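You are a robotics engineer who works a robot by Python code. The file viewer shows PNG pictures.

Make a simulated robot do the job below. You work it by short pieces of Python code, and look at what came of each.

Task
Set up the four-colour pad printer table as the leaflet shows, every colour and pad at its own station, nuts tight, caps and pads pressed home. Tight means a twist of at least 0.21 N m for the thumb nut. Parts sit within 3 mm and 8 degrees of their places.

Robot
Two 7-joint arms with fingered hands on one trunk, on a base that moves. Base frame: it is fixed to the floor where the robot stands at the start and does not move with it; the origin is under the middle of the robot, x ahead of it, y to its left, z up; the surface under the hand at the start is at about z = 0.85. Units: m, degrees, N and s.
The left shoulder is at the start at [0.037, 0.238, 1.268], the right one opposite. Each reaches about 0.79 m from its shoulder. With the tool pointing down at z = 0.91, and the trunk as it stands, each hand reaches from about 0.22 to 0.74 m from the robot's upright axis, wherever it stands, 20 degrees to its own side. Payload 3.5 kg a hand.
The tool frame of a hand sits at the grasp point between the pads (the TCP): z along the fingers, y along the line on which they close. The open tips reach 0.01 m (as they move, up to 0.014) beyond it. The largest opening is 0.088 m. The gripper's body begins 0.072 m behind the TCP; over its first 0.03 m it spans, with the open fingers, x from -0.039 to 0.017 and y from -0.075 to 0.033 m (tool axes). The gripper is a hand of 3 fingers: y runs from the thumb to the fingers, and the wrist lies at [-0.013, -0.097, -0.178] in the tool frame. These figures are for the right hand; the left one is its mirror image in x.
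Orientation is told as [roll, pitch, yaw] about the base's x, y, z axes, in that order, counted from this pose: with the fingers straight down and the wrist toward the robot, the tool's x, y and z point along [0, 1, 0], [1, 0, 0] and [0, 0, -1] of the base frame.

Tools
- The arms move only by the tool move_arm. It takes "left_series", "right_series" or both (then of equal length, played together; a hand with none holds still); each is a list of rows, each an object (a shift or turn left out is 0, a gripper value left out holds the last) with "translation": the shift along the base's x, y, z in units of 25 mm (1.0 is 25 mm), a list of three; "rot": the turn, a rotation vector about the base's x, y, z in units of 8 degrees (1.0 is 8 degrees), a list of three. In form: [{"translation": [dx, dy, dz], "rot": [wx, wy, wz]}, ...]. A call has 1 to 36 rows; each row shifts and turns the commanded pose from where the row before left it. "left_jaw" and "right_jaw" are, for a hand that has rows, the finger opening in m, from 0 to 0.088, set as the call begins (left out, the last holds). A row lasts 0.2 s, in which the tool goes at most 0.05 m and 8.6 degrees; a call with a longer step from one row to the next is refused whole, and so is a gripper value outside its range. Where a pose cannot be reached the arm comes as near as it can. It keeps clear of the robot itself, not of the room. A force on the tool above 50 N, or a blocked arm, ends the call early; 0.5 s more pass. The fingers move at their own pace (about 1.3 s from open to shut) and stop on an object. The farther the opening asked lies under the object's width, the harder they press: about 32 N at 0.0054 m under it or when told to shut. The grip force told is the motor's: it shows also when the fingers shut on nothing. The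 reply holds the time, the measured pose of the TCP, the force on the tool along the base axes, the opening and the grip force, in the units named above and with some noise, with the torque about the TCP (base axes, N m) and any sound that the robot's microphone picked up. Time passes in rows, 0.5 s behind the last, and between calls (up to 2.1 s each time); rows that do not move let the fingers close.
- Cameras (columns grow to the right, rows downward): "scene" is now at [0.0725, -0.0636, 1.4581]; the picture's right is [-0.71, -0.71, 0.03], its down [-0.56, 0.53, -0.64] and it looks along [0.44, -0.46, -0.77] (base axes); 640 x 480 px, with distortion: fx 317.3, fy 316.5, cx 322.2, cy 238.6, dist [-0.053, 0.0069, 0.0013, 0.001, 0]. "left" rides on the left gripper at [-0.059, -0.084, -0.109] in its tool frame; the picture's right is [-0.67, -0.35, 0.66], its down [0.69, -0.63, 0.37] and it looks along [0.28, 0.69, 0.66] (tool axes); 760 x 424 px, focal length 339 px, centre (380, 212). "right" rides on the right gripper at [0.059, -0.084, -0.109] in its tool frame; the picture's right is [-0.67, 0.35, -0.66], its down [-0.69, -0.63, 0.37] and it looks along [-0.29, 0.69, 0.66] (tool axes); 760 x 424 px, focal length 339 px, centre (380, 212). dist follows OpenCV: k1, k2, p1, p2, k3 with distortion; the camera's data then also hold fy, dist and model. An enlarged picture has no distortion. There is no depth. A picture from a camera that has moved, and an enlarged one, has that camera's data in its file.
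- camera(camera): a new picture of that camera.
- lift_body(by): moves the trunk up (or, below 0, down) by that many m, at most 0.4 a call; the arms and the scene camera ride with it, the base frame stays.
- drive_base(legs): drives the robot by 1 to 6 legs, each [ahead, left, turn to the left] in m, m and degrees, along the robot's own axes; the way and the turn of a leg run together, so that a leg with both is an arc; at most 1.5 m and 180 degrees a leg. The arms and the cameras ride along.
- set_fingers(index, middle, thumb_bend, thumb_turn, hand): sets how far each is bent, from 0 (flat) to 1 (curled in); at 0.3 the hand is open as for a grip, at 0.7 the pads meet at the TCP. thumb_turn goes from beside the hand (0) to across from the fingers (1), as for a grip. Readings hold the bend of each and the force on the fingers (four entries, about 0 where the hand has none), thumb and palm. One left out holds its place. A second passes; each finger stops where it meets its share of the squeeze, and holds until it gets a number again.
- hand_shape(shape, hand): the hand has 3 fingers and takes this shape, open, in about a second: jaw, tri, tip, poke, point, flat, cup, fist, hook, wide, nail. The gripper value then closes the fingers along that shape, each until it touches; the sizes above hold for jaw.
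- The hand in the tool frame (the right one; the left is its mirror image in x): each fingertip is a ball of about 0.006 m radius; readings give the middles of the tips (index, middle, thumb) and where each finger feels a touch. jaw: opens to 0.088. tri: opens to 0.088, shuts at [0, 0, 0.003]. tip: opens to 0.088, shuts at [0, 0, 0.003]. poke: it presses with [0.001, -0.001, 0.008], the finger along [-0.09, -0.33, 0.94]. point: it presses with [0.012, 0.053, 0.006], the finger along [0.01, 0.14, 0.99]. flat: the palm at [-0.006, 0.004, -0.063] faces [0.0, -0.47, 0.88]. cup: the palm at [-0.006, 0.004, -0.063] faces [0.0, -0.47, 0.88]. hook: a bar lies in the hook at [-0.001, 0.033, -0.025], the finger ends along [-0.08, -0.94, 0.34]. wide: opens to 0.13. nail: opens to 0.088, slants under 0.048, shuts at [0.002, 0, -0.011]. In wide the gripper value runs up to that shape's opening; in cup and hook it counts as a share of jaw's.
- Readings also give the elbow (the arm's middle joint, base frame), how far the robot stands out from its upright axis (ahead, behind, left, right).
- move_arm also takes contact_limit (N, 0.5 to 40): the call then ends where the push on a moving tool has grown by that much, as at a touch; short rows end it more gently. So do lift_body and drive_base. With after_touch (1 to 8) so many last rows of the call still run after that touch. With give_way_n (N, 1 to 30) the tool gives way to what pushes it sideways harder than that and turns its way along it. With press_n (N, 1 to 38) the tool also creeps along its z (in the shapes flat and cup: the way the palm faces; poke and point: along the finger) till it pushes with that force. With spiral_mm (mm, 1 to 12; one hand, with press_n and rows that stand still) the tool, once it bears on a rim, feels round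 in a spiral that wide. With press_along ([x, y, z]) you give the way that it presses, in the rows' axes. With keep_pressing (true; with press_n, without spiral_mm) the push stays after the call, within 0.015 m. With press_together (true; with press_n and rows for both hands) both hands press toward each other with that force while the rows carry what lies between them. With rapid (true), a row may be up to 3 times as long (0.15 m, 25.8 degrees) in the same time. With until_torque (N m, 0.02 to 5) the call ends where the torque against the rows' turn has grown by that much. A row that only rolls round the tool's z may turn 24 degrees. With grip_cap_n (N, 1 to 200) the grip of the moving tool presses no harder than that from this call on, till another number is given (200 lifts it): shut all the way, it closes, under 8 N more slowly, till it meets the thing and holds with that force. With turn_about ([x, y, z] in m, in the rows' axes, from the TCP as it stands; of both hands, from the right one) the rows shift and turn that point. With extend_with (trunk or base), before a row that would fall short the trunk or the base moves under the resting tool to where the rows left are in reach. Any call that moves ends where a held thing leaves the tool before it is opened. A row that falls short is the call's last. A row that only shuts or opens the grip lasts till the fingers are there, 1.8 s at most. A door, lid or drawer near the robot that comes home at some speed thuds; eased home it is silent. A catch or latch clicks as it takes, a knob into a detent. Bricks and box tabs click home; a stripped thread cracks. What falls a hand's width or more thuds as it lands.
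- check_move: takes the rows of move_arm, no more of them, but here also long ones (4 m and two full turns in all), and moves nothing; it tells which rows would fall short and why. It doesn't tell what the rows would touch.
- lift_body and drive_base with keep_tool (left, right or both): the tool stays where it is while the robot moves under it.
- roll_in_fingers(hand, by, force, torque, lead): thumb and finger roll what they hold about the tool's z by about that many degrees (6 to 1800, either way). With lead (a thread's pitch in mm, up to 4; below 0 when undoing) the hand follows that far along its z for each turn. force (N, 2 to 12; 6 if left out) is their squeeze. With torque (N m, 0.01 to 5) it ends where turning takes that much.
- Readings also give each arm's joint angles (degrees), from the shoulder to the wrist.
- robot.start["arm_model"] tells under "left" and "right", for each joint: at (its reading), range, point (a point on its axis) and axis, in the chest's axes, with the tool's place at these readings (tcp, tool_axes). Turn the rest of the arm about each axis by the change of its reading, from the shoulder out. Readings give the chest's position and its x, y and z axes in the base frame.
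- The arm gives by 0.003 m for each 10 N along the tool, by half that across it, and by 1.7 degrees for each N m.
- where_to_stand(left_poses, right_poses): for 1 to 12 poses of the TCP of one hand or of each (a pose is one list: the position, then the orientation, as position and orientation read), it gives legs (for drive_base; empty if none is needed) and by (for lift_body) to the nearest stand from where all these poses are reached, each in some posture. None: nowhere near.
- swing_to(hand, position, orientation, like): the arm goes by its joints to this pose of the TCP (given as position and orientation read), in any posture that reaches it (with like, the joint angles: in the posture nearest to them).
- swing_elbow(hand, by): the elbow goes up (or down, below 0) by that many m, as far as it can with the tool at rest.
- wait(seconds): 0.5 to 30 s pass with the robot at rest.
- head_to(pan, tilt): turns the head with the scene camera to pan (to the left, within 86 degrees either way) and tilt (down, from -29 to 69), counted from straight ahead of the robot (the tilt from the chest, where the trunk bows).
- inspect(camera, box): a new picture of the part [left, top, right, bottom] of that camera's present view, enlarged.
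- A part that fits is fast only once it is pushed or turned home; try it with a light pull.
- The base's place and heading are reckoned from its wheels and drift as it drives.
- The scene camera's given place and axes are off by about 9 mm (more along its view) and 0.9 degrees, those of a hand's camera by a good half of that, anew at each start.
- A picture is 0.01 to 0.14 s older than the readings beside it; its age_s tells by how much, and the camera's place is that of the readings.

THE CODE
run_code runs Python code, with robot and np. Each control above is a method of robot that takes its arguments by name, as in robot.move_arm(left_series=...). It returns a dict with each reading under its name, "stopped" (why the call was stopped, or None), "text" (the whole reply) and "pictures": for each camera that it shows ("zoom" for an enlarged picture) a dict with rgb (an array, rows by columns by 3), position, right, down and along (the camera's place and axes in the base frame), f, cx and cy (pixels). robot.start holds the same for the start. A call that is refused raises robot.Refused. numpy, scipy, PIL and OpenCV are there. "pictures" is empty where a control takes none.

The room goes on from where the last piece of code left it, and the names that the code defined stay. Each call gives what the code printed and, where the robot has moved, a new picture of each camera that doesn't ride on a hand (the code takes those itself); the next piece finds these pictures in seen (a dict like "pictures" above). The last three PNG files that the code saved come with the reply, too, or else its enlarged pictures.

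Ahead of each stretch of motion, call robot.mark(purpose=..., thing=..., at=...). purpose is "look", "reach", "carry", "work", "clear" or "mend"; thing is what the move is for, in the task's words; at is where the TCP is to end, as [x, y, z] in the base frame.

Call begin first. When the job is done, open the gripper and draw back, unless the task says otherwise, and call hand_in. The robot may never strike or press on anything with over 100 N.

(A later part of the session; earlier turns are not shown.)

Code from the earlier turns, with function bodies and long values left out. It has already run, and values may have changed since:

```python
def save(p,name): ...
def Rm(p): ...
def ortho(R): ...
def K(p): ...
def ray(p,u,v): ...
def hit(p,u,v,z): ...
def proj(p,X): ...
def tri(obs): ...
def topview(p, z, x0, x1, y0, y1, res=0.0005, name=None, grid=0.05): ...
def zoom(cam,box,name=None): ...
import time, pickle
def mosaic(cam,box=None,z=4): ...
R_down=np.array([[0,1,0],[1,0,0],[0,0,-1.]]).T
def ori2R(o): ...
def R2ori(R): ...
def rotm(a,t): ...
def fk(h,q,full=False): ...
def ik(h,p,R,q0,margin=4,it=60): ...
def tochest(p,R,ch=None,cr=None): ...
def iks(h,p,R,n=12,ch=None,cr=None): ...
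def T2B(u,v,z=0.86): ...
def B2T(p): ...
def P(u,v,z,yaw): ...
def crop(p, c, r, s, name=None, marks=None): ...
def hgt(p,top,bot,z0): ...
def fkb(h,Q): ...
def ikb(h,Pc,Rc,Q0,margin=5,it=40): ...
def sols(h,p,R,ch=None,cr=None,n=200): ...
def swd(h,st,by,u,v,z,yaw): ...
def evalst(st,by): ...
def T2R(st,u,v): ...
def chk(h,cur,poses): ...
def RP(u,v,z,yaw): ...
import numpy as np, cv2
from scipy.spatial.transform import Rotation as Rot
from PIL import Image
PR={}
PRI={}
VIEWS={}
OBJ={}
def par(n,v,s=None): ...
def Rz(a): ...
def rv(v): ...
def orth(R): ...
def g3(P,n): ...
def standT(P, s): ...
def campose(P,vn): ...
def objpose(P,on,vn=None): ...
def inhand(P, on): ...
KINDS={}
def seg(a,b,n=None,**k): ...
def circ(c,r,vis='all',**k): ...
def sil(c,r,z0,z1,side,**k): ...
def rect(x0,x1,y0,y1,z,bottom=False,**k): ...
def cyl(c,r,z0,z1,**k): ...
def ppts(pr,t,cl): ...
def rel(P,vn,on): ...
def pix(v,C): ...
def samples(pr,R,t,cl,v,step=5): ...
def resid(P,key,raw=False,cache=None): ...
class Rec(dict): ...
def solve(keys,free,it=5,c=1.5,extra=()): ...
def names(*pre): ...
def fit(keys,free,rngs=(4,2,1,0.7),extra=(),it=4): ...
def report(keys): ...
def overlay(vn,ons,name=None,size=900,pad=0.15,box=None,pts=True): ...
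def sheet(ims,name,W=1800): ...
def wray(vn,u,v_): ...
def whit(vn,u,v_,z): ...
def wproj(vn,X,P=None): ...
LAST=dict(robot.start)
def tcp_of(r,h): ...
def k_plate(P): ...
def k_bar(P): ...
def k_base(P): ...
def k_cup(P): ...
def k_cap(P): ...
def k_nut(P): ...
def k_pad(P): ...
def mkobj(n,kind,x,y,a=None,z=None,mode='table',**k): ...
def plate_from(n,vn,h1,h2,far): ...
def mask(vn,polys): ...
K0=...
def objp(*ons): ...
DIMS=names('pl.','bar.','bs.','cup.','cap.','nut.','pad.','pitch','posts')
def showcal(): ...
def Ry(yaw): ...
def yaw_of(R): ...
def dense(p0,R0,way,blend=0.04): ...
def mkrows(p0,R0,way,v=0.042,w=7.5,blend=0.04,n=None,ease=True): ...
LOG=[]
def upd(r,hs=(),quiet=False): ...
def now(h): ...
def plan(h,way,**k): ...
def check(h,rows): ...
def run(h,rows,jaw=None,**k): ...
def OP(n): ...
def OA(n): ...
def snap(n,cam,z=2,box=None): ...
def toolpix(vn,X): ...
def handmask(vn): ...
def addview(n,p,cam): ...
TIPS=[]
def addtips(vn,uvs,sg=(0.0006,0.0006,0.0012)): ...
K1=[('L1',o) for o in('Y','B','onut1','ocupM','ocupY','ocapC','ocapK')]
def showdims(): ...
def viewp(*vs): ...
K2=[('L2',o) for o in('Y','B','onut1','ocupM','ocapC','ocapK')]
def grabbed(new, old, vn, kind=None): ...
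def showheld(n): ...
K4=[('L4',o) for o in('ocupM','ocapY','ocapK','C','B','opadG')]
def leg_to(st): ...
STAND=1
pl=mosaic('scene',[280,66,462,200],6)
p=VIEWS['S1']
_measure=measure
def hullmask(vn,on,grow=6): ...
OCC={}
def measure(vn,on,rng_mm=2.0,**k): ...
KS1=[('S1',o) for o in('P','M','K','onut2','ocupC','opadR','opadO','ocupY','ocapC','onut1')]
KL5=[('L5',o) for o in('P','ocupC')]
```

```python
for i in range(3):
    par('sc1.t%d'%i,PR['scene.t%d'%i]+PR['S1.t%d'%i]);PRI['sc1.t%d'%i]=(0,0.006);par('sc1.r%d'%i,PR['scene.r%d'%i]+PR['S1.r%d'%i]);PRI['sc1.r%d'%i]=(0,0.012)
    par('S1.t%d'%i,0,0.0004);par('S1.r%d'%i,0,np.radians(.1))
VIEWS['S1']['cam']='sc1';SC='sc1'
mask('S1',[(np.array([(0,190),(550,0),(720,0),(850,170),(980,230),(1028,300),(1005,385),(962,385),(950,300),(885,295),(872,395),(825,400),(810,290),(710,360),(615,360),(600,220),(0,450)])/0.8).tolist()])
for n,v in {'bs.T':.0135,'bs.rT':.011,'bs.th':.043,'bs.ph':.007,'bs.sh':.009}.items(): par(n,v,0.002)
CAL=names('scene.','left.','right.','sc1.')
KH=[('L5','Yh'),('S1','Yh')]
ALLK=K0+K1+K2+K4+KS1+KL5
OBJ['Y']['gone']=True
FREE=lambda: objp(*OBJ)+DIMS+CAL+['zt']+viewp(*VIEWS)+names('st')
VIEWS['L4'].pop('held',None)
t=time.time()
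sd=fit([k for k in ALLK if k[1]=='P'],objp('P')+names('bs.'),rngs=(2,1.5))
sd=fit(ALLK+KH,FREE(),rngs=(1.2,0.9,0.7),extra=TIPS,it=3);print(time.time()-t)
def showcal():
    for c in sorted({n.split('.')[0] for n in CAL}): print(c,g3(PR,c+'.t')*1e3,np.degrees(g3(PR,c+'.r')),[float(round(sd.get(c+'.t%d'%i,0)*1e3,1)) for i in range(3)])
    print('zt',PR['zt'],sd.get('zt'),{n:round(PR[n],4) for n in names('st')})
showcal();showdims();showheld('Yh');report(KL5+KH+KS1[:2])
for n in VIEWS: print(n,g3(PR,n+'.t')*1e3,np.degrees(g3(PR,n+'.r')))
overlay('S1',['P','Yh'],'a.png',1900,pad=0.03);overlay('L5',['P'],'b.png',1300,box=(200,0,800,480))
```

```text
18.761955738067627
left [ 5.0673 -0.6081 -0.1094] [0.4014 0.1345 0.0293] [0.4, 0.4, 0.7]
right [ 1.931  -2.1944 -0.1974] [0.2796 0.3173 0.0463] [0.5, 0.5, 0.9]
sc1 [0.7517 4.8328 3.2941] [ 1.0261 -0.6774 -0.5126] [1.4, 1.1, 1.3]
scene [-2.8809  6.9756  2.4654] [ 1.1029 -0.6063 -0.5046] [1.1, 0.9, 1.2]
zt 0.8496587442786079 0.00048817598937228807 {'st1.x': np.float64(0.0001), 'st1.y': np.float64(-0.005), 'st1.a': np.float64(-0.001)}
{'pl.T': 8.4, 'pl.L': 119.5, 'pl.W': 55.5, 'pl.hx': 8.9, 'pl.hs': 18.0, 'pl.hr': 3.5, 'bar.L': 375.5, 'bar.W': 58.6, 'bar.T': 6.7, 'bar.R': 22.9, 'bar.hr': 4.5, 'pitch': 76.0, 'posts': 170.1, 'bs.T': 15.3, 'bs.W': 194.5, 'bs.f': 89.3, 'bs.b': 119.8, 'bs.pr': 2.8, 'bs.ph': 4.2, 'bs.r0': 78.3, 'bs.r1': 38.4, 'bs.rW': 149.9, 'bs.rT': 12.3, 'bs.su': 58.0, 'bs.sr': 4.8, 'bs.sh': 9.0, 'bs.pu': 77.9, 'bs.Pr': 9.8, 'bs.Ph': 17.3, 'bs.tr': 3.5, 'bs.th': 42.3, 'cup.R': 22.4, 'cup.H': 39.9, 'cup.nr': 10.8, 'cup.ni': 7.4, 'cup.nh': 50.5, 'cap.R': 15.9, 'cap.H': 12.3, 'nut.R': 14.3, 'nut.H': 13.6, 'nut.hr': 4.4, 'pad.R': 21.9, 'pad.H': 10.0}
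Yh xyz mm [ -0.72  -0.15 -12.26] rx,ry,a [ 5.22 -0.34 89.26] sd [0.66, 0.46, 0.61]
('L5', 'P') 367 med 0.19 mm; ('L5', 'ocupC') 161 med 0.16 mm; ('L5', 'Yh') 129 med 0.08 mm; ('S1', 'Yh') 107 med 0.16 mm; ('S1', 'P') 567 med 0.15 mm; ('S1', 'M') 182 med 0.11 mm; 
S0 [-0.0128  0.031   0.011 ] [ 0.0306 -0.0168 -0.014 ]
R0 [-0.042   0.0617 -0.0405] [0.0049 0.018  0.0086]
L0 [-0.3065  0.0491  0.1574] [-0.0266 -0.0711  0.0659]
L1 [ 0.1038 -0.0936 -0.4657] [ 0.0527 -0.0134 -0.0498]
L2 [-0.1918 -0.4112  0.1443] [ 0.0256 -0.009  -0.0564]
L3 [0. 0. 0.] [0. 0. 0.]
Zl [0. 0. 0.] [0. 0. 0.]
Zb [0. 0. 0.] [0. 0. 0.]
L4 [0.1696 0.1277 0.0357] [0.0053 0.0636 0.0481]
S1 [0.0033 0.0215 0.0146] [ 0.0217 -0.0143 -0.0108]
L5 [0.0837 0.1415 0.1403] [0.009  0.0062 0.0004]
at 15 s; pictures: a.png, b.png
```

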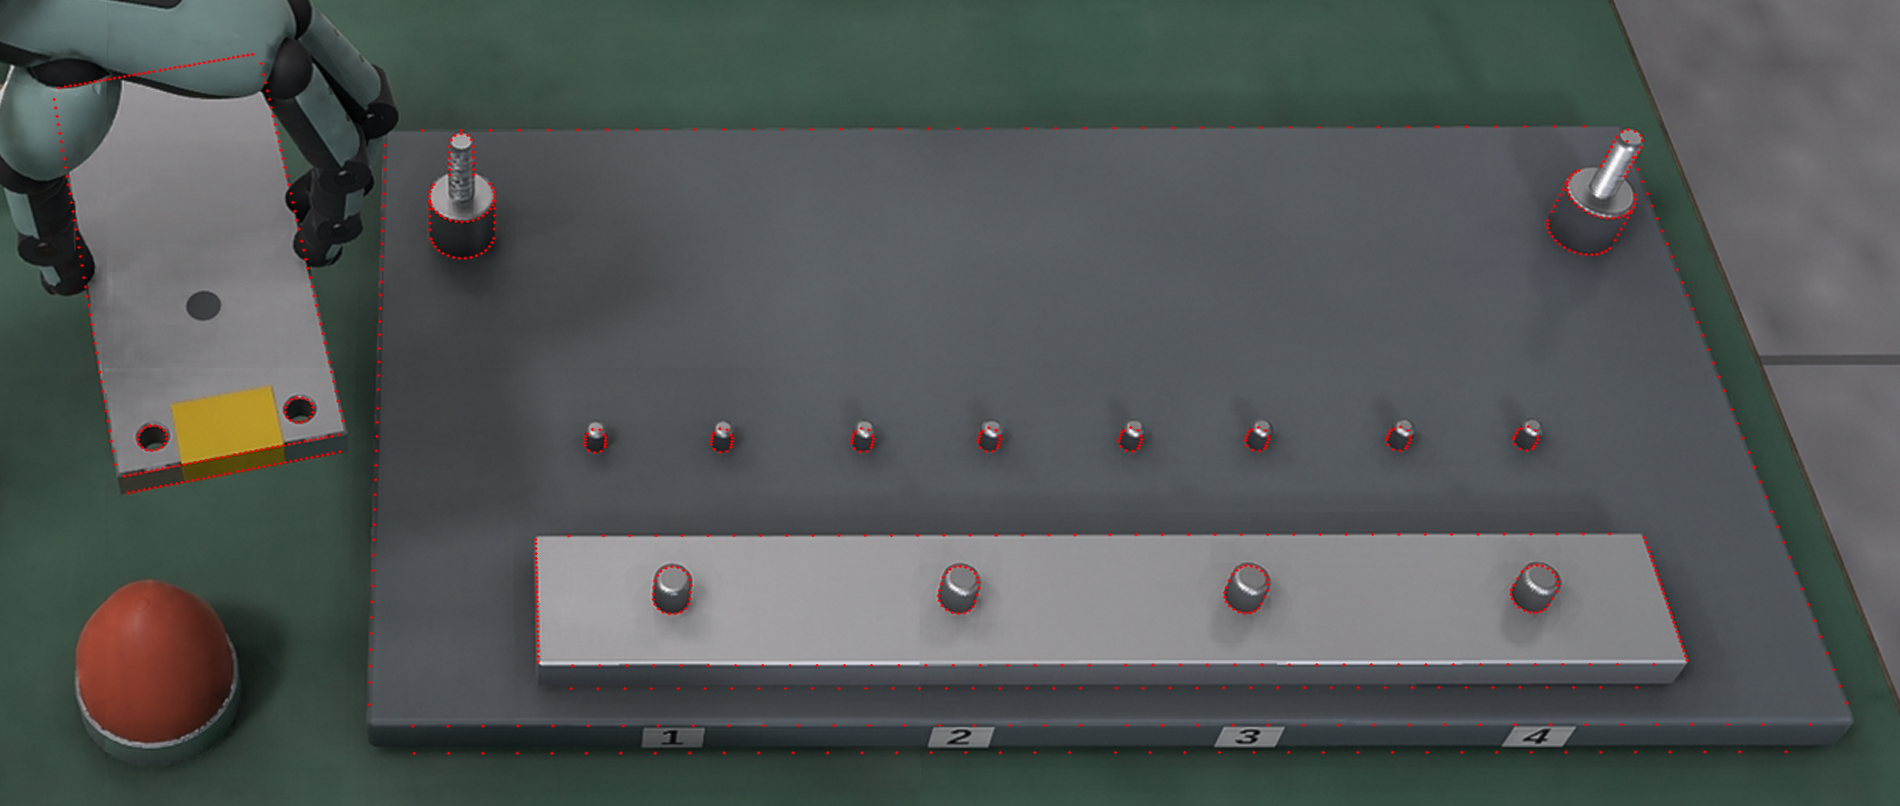

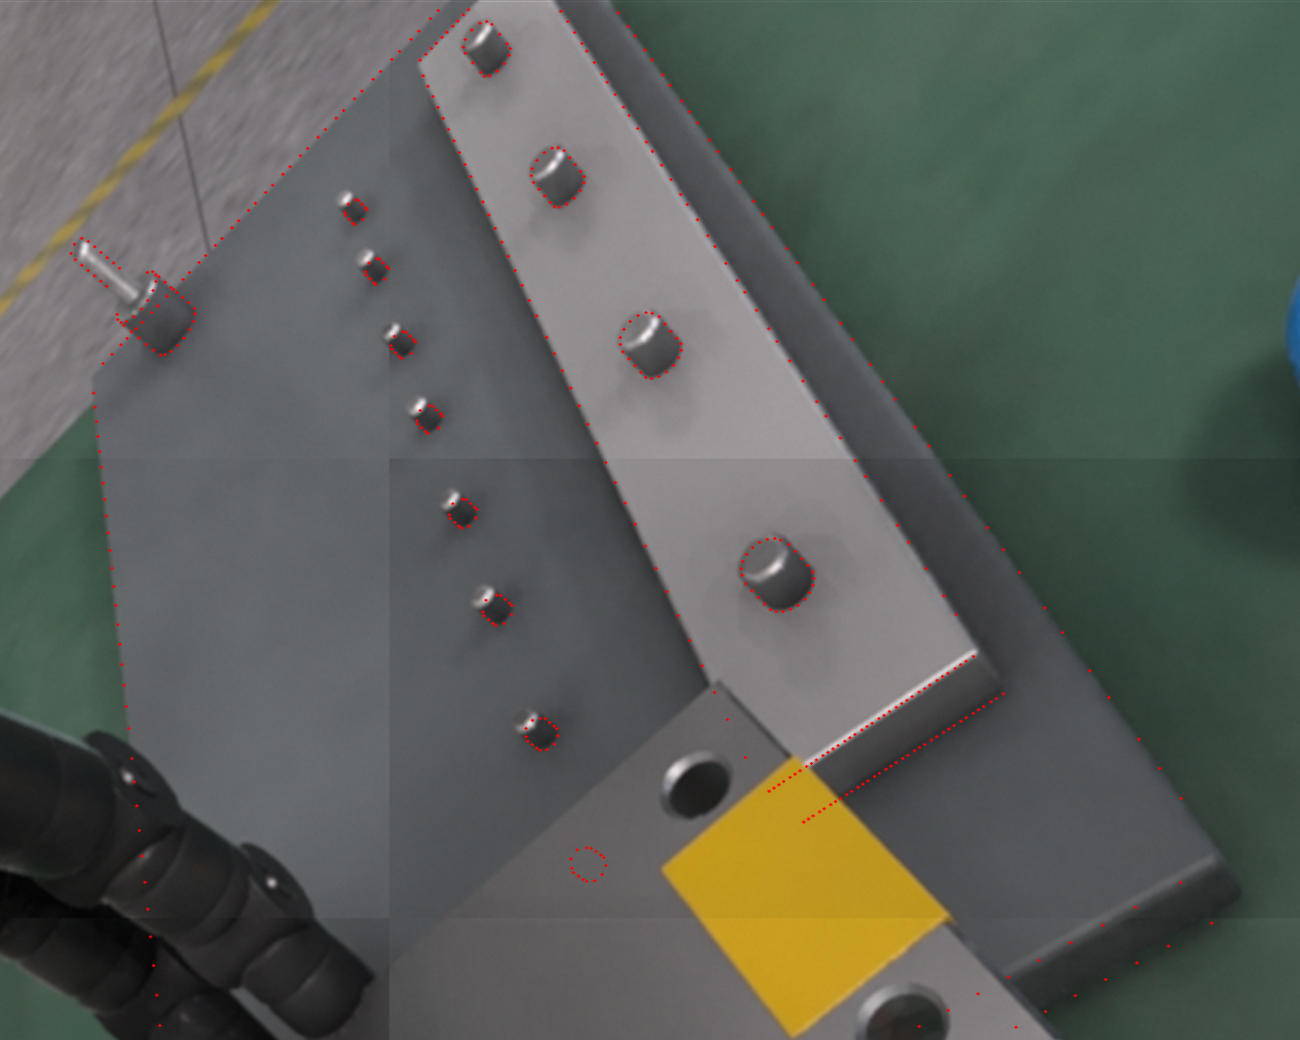

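```python
par('bs.ph',0.008,0.0001)
_kb=k_base
def k_base2(P):
    o=_kb(P)
    for pr in o:
        if pr['tag'].startswith('pin') and pr['t']=='c' and pr['vis']=='far': pr['draw']=True
        if pr['tag'].startswith('pin') and pr['t']=='y': pr['z1']=pr['z0']+0.006
        if pr['tag']=='bot': pr['draw']=True
    return o
KINDS['base']=k_base2
def toRep(p,R=None):
    Rs,ts=standT(PR,STAND);return (Rs.T@(p-ts),None if R is None else Rs.T@R)
def tcp_for(held,Ro,po):
    Rh,th=inhand(PR,held);Rt=Ro@Rh.T;return toRep(po-Rt@th,Rt)
def onbase(x,y,z,a=0.):
    Rb,pb=objpose(PR,'P');return Rb@Rz(a),pb+Rb@np.array([x,y,PR['bs.T']+z])
def plate_goal(i,dz): return onbase(PR['pl.L']/2-PR['pl.hx'],(2.5-i)*PR['pitch'],dz)
pg,Rg=tcp_for('Yh',*plate_goal(1,0.0125));print(pg,R2ori(Rg))
p0,R0_=now('left');print(p0)
mid=pg+(p0-pg)*0.06;mid[2]=0.945
rows=mkrows(p0,R0_,[(mid,Rg),(pg,Rg)],v=0.035,blend=0.03);check('left',rows)
Pd,_=dense(p0,R0_,[(mid,Rg),(pg,Rg)],0.03);Rb,pb=objpose(PR,'P');print(np.round((Pd[::40]-pb)@Rb,3))
```

```text
[ 0.3799 -0.7372  0.8897] [  -5.2156    0.3443 -110.4012]
[ 0.3694 -0.6004  0.966 ]
7 rows: every row is in reach
[[-0.009  0.242  0.116]
 [ 0.002  0.219  0.112]
 [ 0.013  0.196  0.108]
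 [ 0.025  0.172  0.104]
 [ 0.036  0.149  0.099]
 [ 0.044  0.132  0.09 ]
 [ 0.047  0.126  0.083]
 [ 0.048  0.123  0.073]
 [ 0.049  0.121  0.062]
 [ 0.05   0.12   0.051]
 [ 0.05   0.118  0.04 ]]
at 15 s; pictures: scene
```

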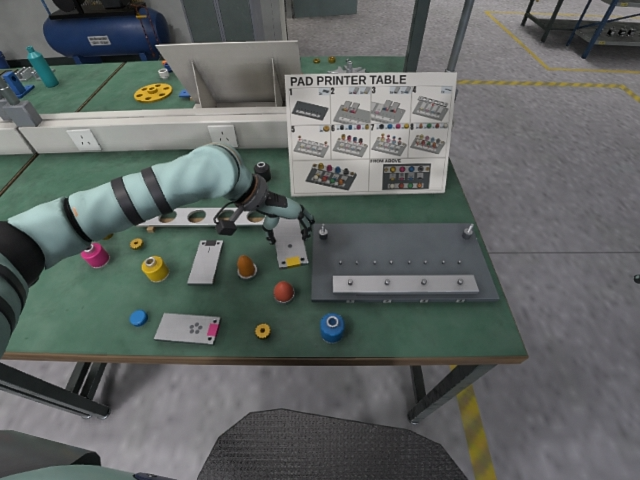

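```python
run('left',rows)
p=snap('L6','left',2,[190,0,760,424]);VIEWS['L6']['held']=['Yh']
p=snap('S2','scene',6,[300,205,406,285]);VIEWS['S2']['cam']=SC;VIEWS['S2']['held']=['Yh']
sd=fit([('L6','Yh')],objp('Yh'),rngs=(3,2,1,.7));showheld('Yh')
sd=fit([('L6','P')],viewp('L6'),rngs=(2,1,.7));print(g3(PR,'L6.t')*1e3,np.degrees(g3(PR,'L6.r')))
def relpose(held,vn):
    Rb,pb=objpose(PR,'P');Ro,po=objpose(PR,held,vn);R=Rb.T@Ro;q=Rb.T@(po-pb)-[0,0,PR['bs.T']]
    return R,q
def plate_err(held,vn,i):
    R,q=relpose(held,vn);hx=-PR['pl.L']/2+PR['pl.hx']
    for s in(1,-1): print(' hole',s,'mm',np.round((q+R@[hx,s*PR['pl.hs'],0]-[0,(2.5-i)*PR['pitch']+s*PR['pl.hs'],0])*1e3,2))
    print(' angles',np.round(Rot.from_matrix(R).as_euler('xyz',degrees=True),2))
plate_err('Yh','L6',1)
overlay('L6',['P','Yh'],'a.png',1200,box=(150,0,850,848));overlay('S2',['P','Yh'],'b.png',1100,box=(0,0,640,480))
```

```text
t 16.4 stopped stopped in row 5 (left hand): the held thing left the tool; the commanded pose is now the measured one ["left joints allow a turn about the tool's z of: [60.0, -130.0]", 'stopped in row 5 (left hand): the held thing left the tool; the commanded pose is now the measured one'] chest [-0.1232, -0.4802, 1.2609]
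  left [0.3729, -0.6736, 0.9575] [-3.5, 0.3, -105.3] F [-0.3, 0.9, -0.8] T [-0.01, 0.01, -0.01] w 0.0376 grip 0.1 
    q [57.2, 38.0, -53.8, 78.6, 108.2, -71.1, -15.9] elbow [0.3218, -0.3184, 1.1498] 
    tips [[-0.0044, 0.0268, 0.0036], [0.0089, 0.0262, 0.0026], [-0.0002, -0.0265, 0.0031]] [0.0, 0.1, 0.0, 0.0, 0.0, 0.0]
Yh xyz mm [-7.75 -2.16 -4.69] rx,ry,a [ 5.19 -0.42 84.07] sd [17.86, 1.78, 46.74]
[-0.532   0.2866  0.4065] [-0.0681 -0.1062  0.041 ]
 hole 1 mm [-31.12  64.06  85.28]
 hole -1 mm [-31.04  64.06  85.21]
 angles [ 0.11 -1.94  0.12]
at 16 s; pictures: scene, a.png, b.png
```

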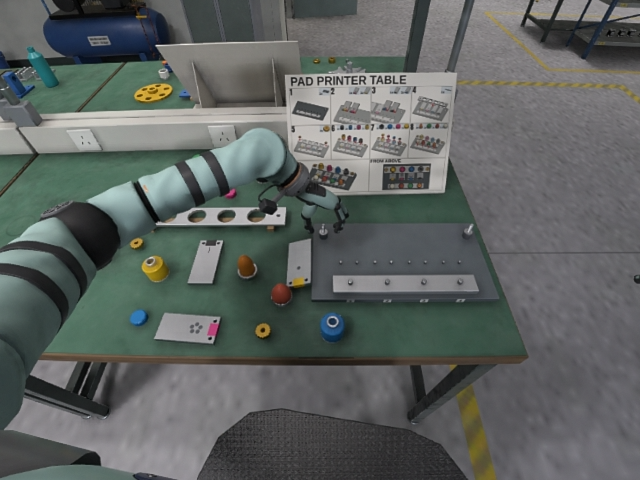

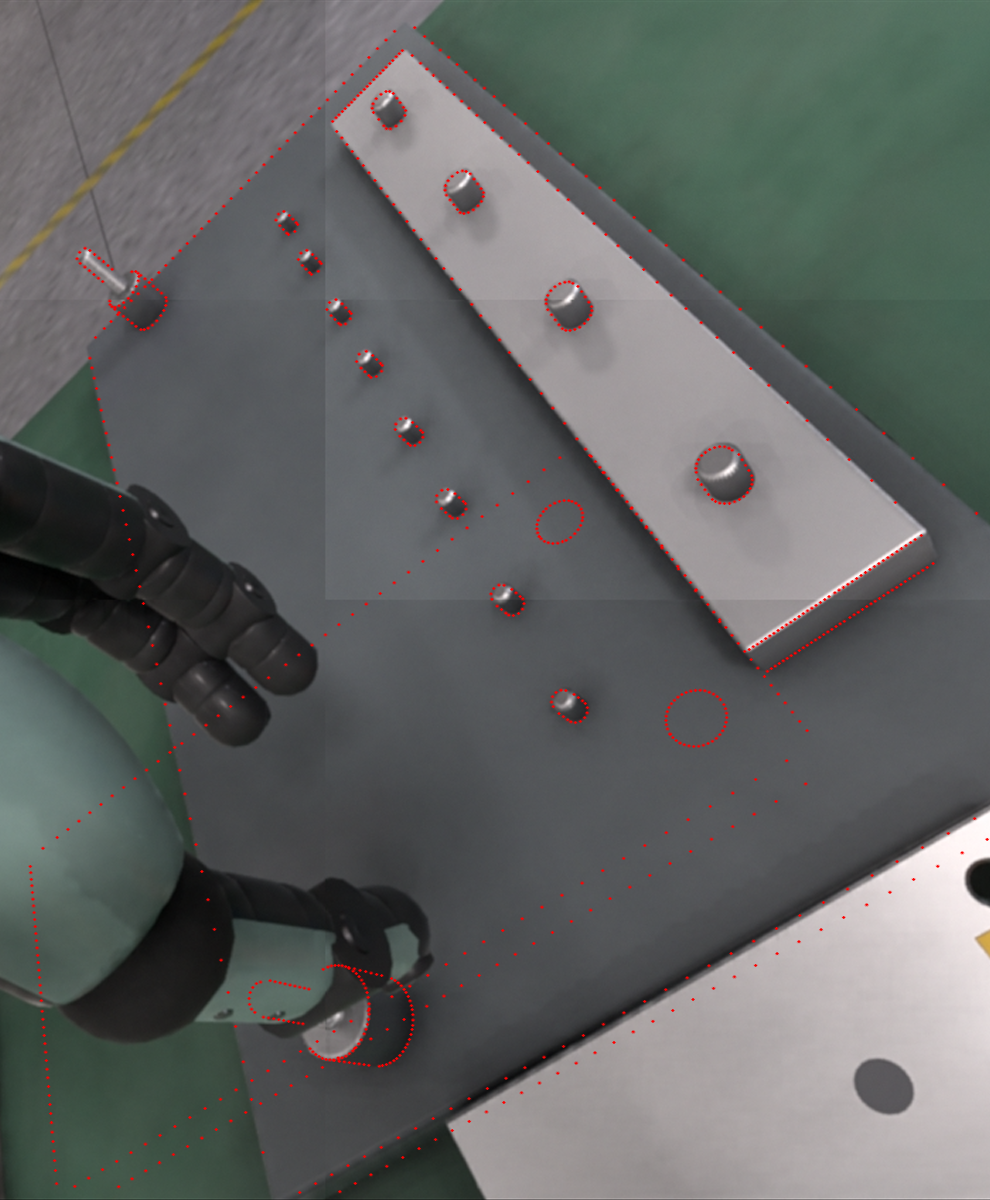

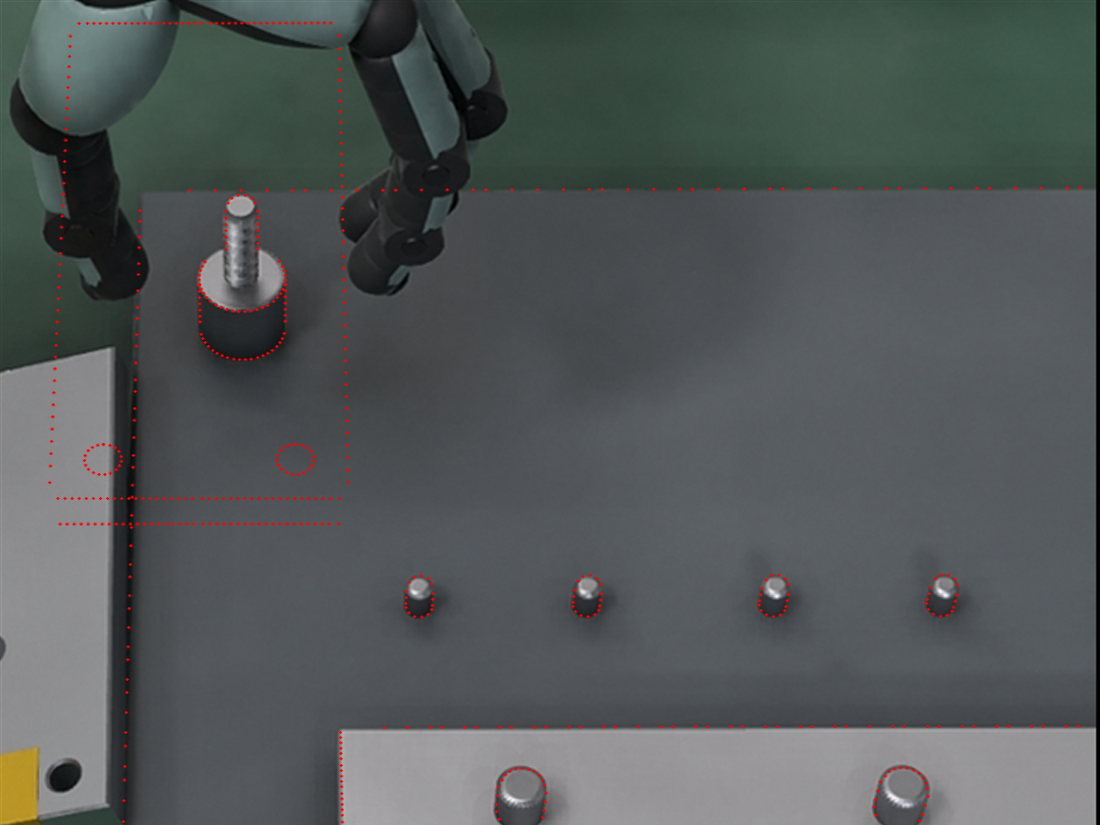

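```python
print(LOG[-1]['text'])
p=snap('S3','scene',6,[225,205,385,345]);VIEWS['S3']['cam']=SC;save(p,'a.png')
VIEWS['L6']['held']=[];VIEWS['S2']['held']=[]
p=snap('L7','left',2,[190,0,760,424]);save(p,'b.png')
```

```text
time_s: 16.4
left_position: [0.3729, -0.6736, 0.9575]
left_orientation: [-3.5, 0.3, -105.3]
left_contact_force: [-0.3, 0.9, -0.8]
left_wrist_torque: [-0.01, 0.01, -0.01]
left_width: 0.0376
left_finger_force: 0.1
left_shape: jaw
left_bend: [0.52, 0.52, 0.55, 1.0]
left_finger forces: [0.0, 0.1, 0.0, 0.0, 0.0, 0.0]
left_fingertips: [[-0.0044, 0.0268, 0.0036], [0.0089, 0.0262, 0.0026], [-0.0002, -0.0265, 0.0031]]
left_joint angles: [57.2, 38.0, -53.8, 78.6, 108.2, -71.1, -15.9]
left_elbow: [0.3218, -0.3184, 1.1498]
right_position: [-0.0185, -0.995, 1.0813]
right_orientation: [-0.1, 0.2, -29.7]
right_contact_force: [-0.7, -0.3, -1.0]
right_wrist_torque: [-0.03, -0.02, -0.02]
right_width: 0.0875
right_finger_force: 0.1
right_shape: jaw
right_bend: [0.3, 0.3, 0.3, 0.97]
right_finger forces: [0.1, 0.0, 0.0, 0.1, 0.1, 0.1]
right_fingertips: [[0.0054, 0.0492, 0.0022], [-0.0088, 0.0497, 0.0032], [0.0003, -0.05, 0.0006]]
right_joint angles: [1.1, 140.2, -31.7, 137.2, 35.3, -13.4, 103.3]
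right_elbow: [-0.284, -0.9011, 1.4824]
left joints allow a turn about the tool's z of: [60.0, -130.0]
trunk travel left (down, up): [-0.337, 0.118]
robot x, y, heading: [-0.1086, -0.4905, -29.5]
stands out: [0.564, 0.236, 0.437, 0.516]
chest position: [-0.1232, -0.4802, 1.2609]
chest axes: [[0.8683, -0.4944, -0.0396], [0.4948, 0.869, -0.0006], [0.0347, -0.0191, 0.9992]]
head pan, tilt: [7.9, 50.0]
stopped in row 5 (left hand): the held thing left the tool; the commanded pose is now the measured one
at 16 s; pictures: a.png, b.png
```

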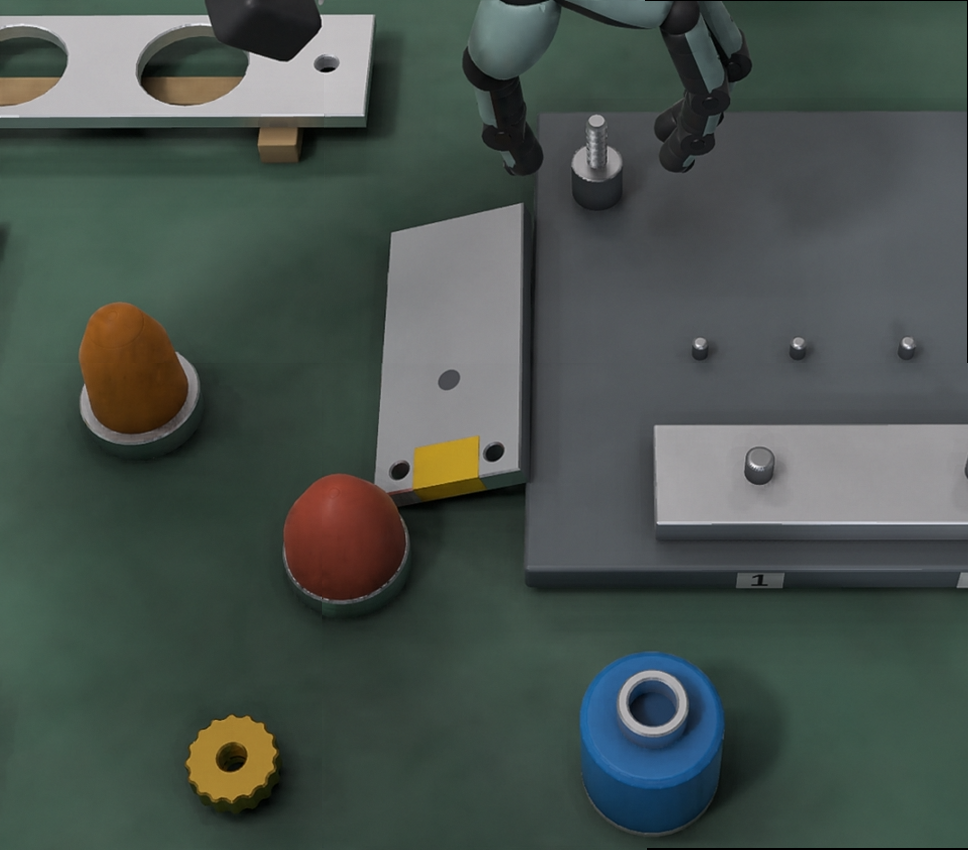

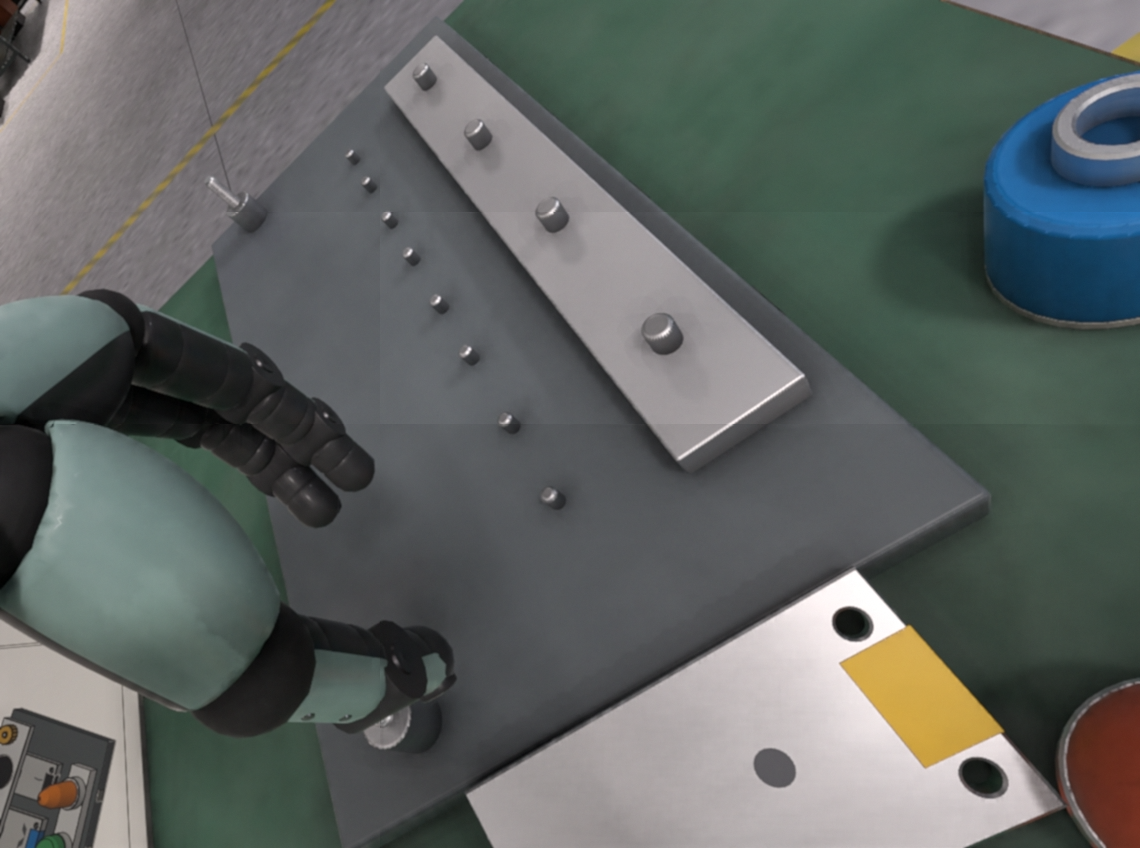

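```python
for l in LOG: print(l['time_s'],l['left_bend'],l['left_width'],l['left_finger_force'],l['left_finger forces'],[x for x in l['text'].split('\n') if 'sound' in x.lower() or 'heard' in x.lower()])
del OBJ['Yh']
for v in VIEWS.values():
    if 'held' in v: v['held']=[]
Rb,pb=objpose(PR,'P')
cs=[Rb.T@(whit('S3',*q,PR['zt']+h)-pb) for q,h in(((391,233),.008),((523,204),.022),((519,470),.022),((375,484),.008))];print(cs)
c=np.mean(cs,0);w=Rb@[np.radians(-15),0,0];cw=pb+Rb@[c[0],c[1],0]
mkobj('Y2','plate',cw[0],cw[1],PR['P.a'],0.007);par('Y2.rx',w[0]);par('Y2.ry',w[1])
OCC[('S3','Y2')]=[]
sd=fit([('S3','P'),('S3','ocupC'),('S3','onut2'),('S3','opadO')],viewp('S3'),rngs=(1.5,1))
sd=fit([('L7','P'),('L7','ocupC')],viewp('L7'),rngs=(2,1))
sd=fit([('S3','Y2')],objp('Y2'),rngs=(3,2,1))
sd=fit([('S3','Y2'),('L7','Y2')],objp('Y2'),rngs=(3,2,1,.7));report([('S3','Y2'),('L7','Y2')])
R,q=relpose('Y2','S3');q=q+[0,0,PR['bs.T']];print(q,Rot.from_matrix(R).as_euler('xyz',degrees=True))
for sx in(-1,1):
    for sy in(-1,1): print([np.round((q+R@[sx*.06,sy*.028,z])*1e3,1) for z in(0,.008)])
X=whit('S3',346,552,PR['zt']+.01);mkobj('opadR2','pad',X[0],X[1]);sd=fit([('S3','opadR2')],objp('opadR2'),rngs=(3,2,1));print(Rb.T@(OP('opadR2')-pb),Rb.T@(OP('opadR')-pb),Rb.T@(OP('opadO')-pb))
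overlay('S3',['Y2','opadR2'],'a.png',900);overlay('L7',['Y2','P'],'b.png',1100,box=(400,450,1140,848))
```

```text
1.9 [0.37, 0.37, 0.37, 0.98] 0.0726 0.0 [0.0, 0.0, 0.0, 0.0, 0.1, 0.0] []
3.7 [0.4, 0.4, 0.39, 0.99] 0.0673 0.0 [0.0, 0.0, 0.1, 0.0, 0.0, 0.0] []
5.2 [0.4, 0.4, 0.39, 0.99] 0.0673 0.1 [0.0, 0.2, 0.1, 0.1, 0.0, 0.0] []
7.1 [0.48, 0.48, 0.52, 1.0] 0.0459 28.0 [9.2, 8.0, 0.1, 0.1, 15.1, 0.0] []
10.0 [0.49, 0.49, 0.55, 1.0] 0.0407 26.0 [21.0, 12.5, 0.0, 0.0, 33.6, 0.0] []
13.6 [0.49, 0.49, 0.53, 1.0] 0.0404 24.6 [21.0, 12.2, 0.0, 0.0, 33.3, 0.1] []
15.2 [0.49, 0.49, 0.55, 1.0] 0.0414 24.1 [15.4, 9.9, 0.1, 0.0, 25.2, 0.0] []
16.4 [0.52, 0.52, 0.55, 1.0] 0.0376 0.1 [0.0, 0.1, 0.0, 0.0, 0.0, 0.0] []
[array([0.0624, 0.2515, 0.008 ]), array([0.0657, 0.199 , 0.022 ]), array([-0.0539,  0.1974,  0.022 ]), array([-0.0512,  0.2494,  0.008 ])]
('S3', 'Y2') 211 med 0.08 mm; ('L7', 'Y2') 142 med 0.16 mm; 
[0.0039 0.2214 0.009 ] [-18.0764   0.041    0.9868]
[array([-55.7, 193.8,  17.7]), array([-55.7, 196.2,  25.3])]
[array([-56.6, 247. ,   0.4]), array([-56.6, 249.5,   8. ])]
[array([ 64.3, 195.8,  17.7]), array([ 64.3, 198.3,  25.3])]
[array([ 63.4, 249.1,   0.3]), array([ 63.4, 251.5,   7.9])]
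[-0.0769  0.2573  0.    ] [-0.0711  0.2524  0.    ] [-0.0137  0.3389  0.    ]
at 16 s; pictures: a.png, b.png
```

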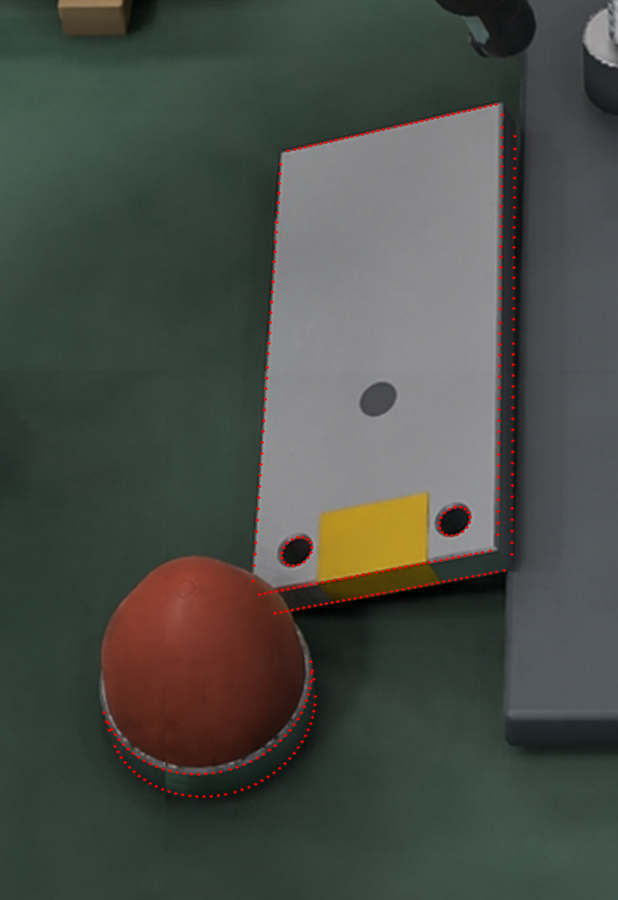

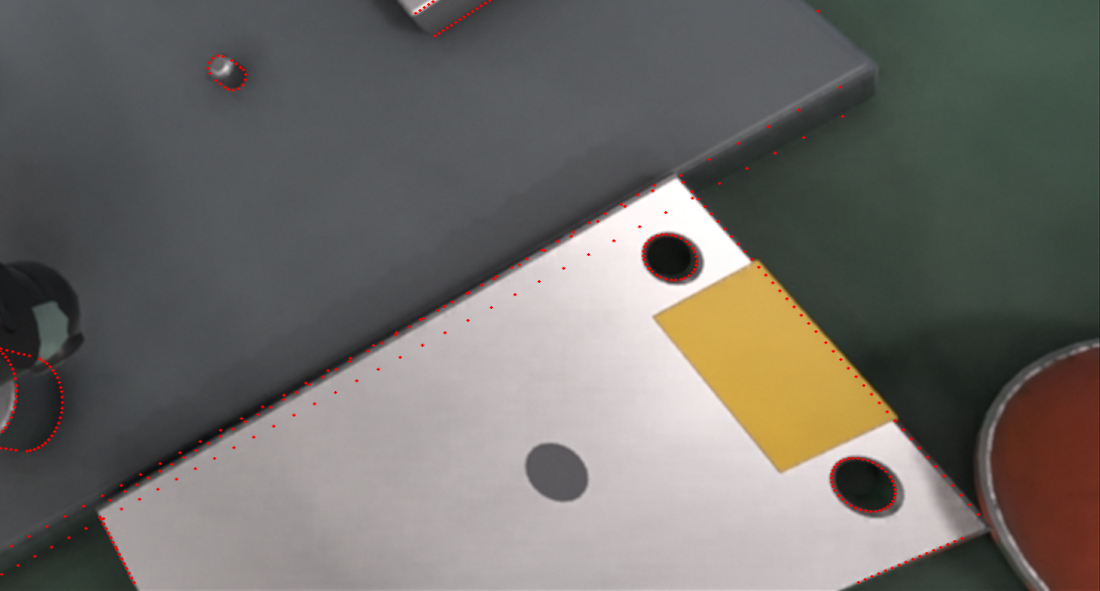

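```python
def Bp(x,y,z):
    Rb,pb=objpose(PR,'P');return toRep(pb+Rb@np.array([x,y,z])*1e-3)[0]
def BR(yaw=0,rx=0,ry=0):
    Rb,pb=objpose(PR,'P');return toRep(pb,Rb@Rot.from_euler('zyx',[yaw,ry,rx],degrees=True).as_matrix()@R_down)[1]
def inB(h='left'):
    p,R=now(h);Rs,ts=standT(PR,STAND);Rb,pb=objpose(PR,'P');return np.round(Rb.T@(Rs@p+ts-pb)*1e3,1),np.round(R2ori(Rb.T@Rs@R),1)
print(inB());print(Rb.T@(whit('S3',279,160,PR['zt'])-pb),Rb.T@(whit('S3',366,127,PR['zt']+.012)-pb))
Rg=BR(-89,rx=-13.5)
midtip=Bp(3,223.2,14.3);pg=midtip-Rg@[0,0,0.0035]
Rb,pb=objpose(PR,'P')
for tp in([0,-.039,.0035],[-.005,.039,.0035],[.009,.039,.0035]): print(Rb.T@(standT(PR,1)[0]@(pg+Rg@tp)+standT(PR,1)[1]-pb)*1e3)
up=-Rg[:,2]
rows=plan('left',[(pg+up*0.045,Rg),(pg+up*0.016,Rg)],v=0.03,blend=0.02);check('left',rows)
robot.mark(purpose='mend',thing='yellow plate',at=[float(a) for a in pg])
run('left',rows,jaw=0.066);print(inB())
p=snap('L8','left',2,[190,0,760,424]);p=snap('S4','scene',6,[250,215,356,295]);VIEWS['S4']['cam']=SC
overlay('L8',['Y2','P'],'a.png',1140,box=(0,0,1140,848));overlay('S4',['Y2'],'b.png',900,box=(0,0,640,480))
```

```text
(array([ 22. , 170.9, 106.8]), array([ -3.4,   0.3, -84. ]))
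[0.1074 0.3014 0.    ] [0.1149 0.2649 0.012 ]
[  2.3194 261.1167   5.197 ]
[ -1.3186 185.1985  23.4234]
[ 12.6793 185.4361  23.3663]
5 rows: every row is in reach
t 17.8 stopped None ["left joints allow a turn about the tool's z of: [190.0, -160.0]"] chest [-0.1231, -0.4817, 1.262]
  left [0.3765, -0.6139, 0.8835] [-0.2, -13.7, -110.1] F [1.1, -0.1, 0.2] T [0.01, -0.01, -0.04] w 0.0657 grip 0.0 
    q [37.7, 39.9, -42.2, 77.0, 116.4, -64.4, -49.1] elbow [0.2775, -0.2492, 1.0824] 
    tips [[-0.0059, 0.0395, 0.0024], [0.0093, 0.0389, 0.0035], [-0.0001, -0.0401, 0.0023]] [0.0, 0.0, 0.1, 0.1, 0.0, 0.1]
(array([  4.5, 226.7,  33.4]), array([ -0.1, -13.6, -88.8]))
at 18 s; pictures: scene, a.png, b.png
```

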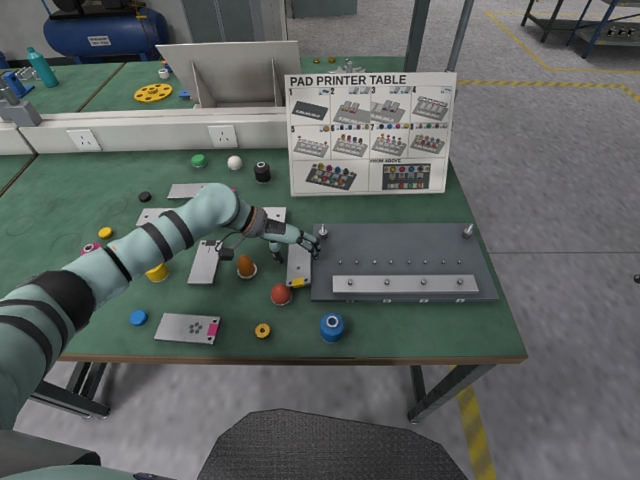

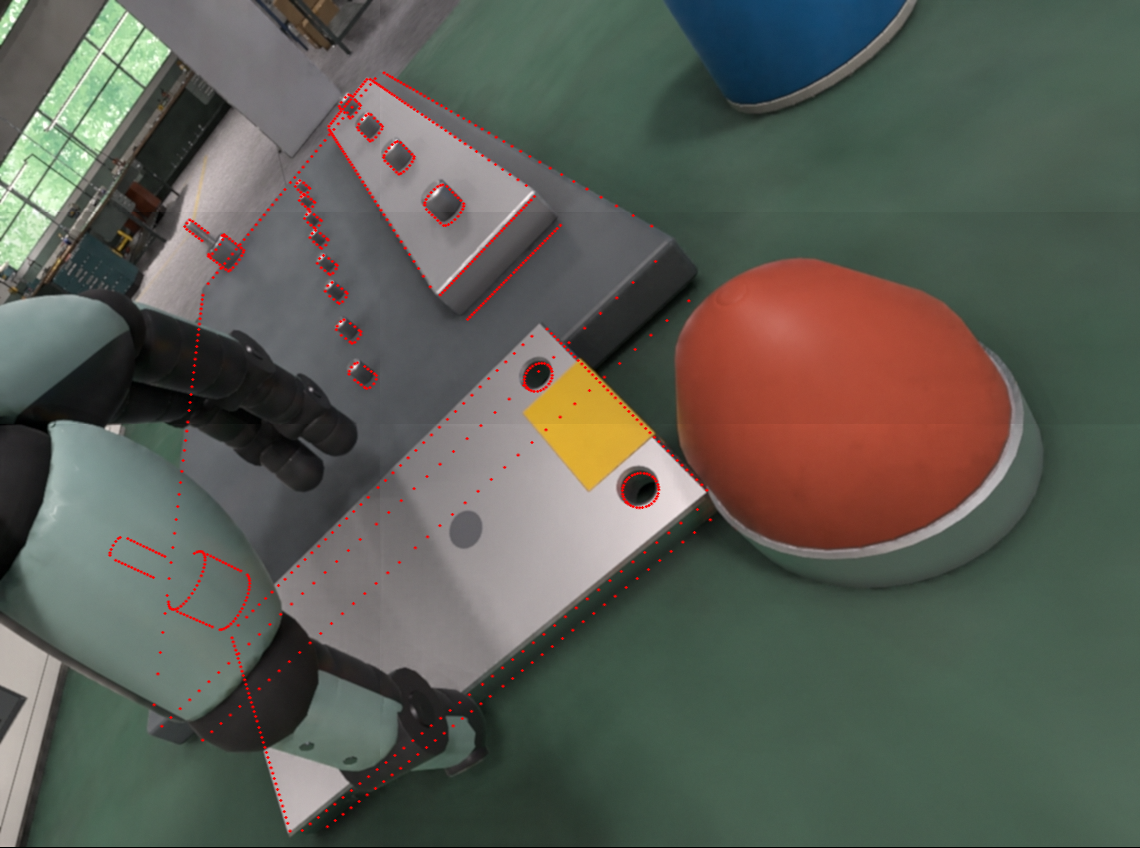

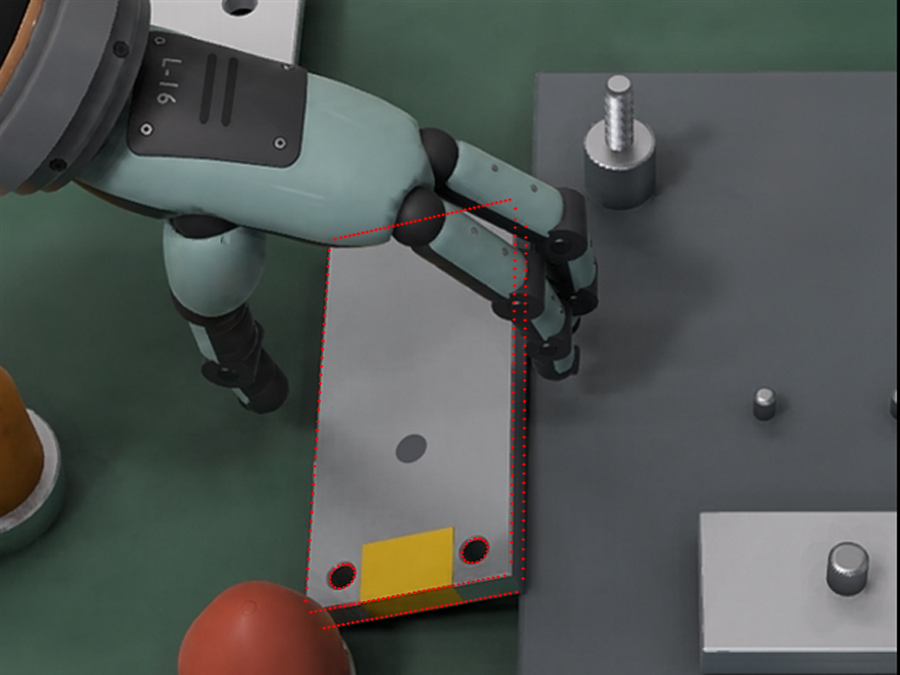

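```python
def line(h,d,n,rot=None): 
    return [{'translation':[float(a) for a in np.array(d)/n/0.025],**({} if rot is None else {'rot':[float(a) for a in np.array(rot)/n/8]})} for i in range(n)]
p0,R0_=now('left');d=pg+up*0.003-p0
rows=line('left',d,3)+line('left',-up*0.006,4)
run('left',rows,contact_limit=4);print(inB())
run('left',[{}]*3,jaw=0.0,grip_cap_n=14);print(inB(),LAST.get('left_touch'))
p=snap('L9','left',2,[190,0,760,424]);overlay('L9',['Y2'],'a.png',1140,box=(0,0,1140,848))
```

```text
t 19.6 stopped stopped in row 7 (left hand): the force on the tool changed by as much as was asked; the commanded pose now lies on the row's line, as far along as the tool got ['left_touch: [-, -, [-0.003, -0.0442, 0.0089]]', "left joints allow a turn about the tool's z of: [190.0, -150.0]", "stopped in row 7 (left hand): the force on the tool changed by as much as was asked; the commanded pose now lies on the row's line, as far along as the tool got"] chest [-0.1233, -0.4813, 1.2619]
  left [0.3751, -0.6137, 0.8699] [-0.1, -13.5, -110.0] F [-0.9, -0.5, 1.7] T [0.05, 0.01, -0.06] w 0.0654 grip 0.0 
    q [37.1, 38.4, -42.4, 75.1, 115.6, -63.9, -50.8] elbow [0.2712, -0.2556, 1.0763] 
    tips [[-0.0059, 0.0395, 0.0024], [0.0093, 0.0389, 0.0035], [0.0001, -0.0391, 0.0032]] [0.1, 0.0, 0.1, 0.0, 1.8, 0.0]
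(array([  2.9, 226. ,  18. ]), array([  0.1, -13.3, -88.8]))
t 21.1 stopped None ['left_mean force: [0.01, -0.63, 1.86]', 'left_touch: [[-0.0047, 0.0283, 0.0044], [0.0087, 0.0288, 0.0061], [-0.0002, -0.0292, 0.0027]]', 'right_mean force: [0.01, 0.13, 0.09]', "left joints allow a turn about the tool's z of: [190.0, -150.0]"] chest [-0.1234, -0.4811, 1.262]
  left [0.3749, -0.6135, 0.8703] [-0.2, -13.8, -110.1] F [-1.1, -0.8, 2.9] T [-0.06, 0.02, -0.01] w 0.051 grip 14.3 
    q [37.0, 38.4, -42.2, 75.0, 115.9, -63.9, -51.2] elbow [0.2712, -0.2556, 1.0763] 
    tips [[-0.0049, 0.031, 0.003], [0.0091, 0.0322, 0.0037], [-0.0002, -0.0324, 0.0031]] [8.4, 6.1, 0.1, 0.0, 12.4, 0.0]
(array([  1.9, 225. ,  18.7]), array([ -0. , -13.7, -88.9])) [[-0.0047, 0.0283, 0.0044], [0.0087, 0.0288, 0.0061], [-0.0002, -0.0292, 0.0027]]
at 21 s; pictures: scene, a.png
```

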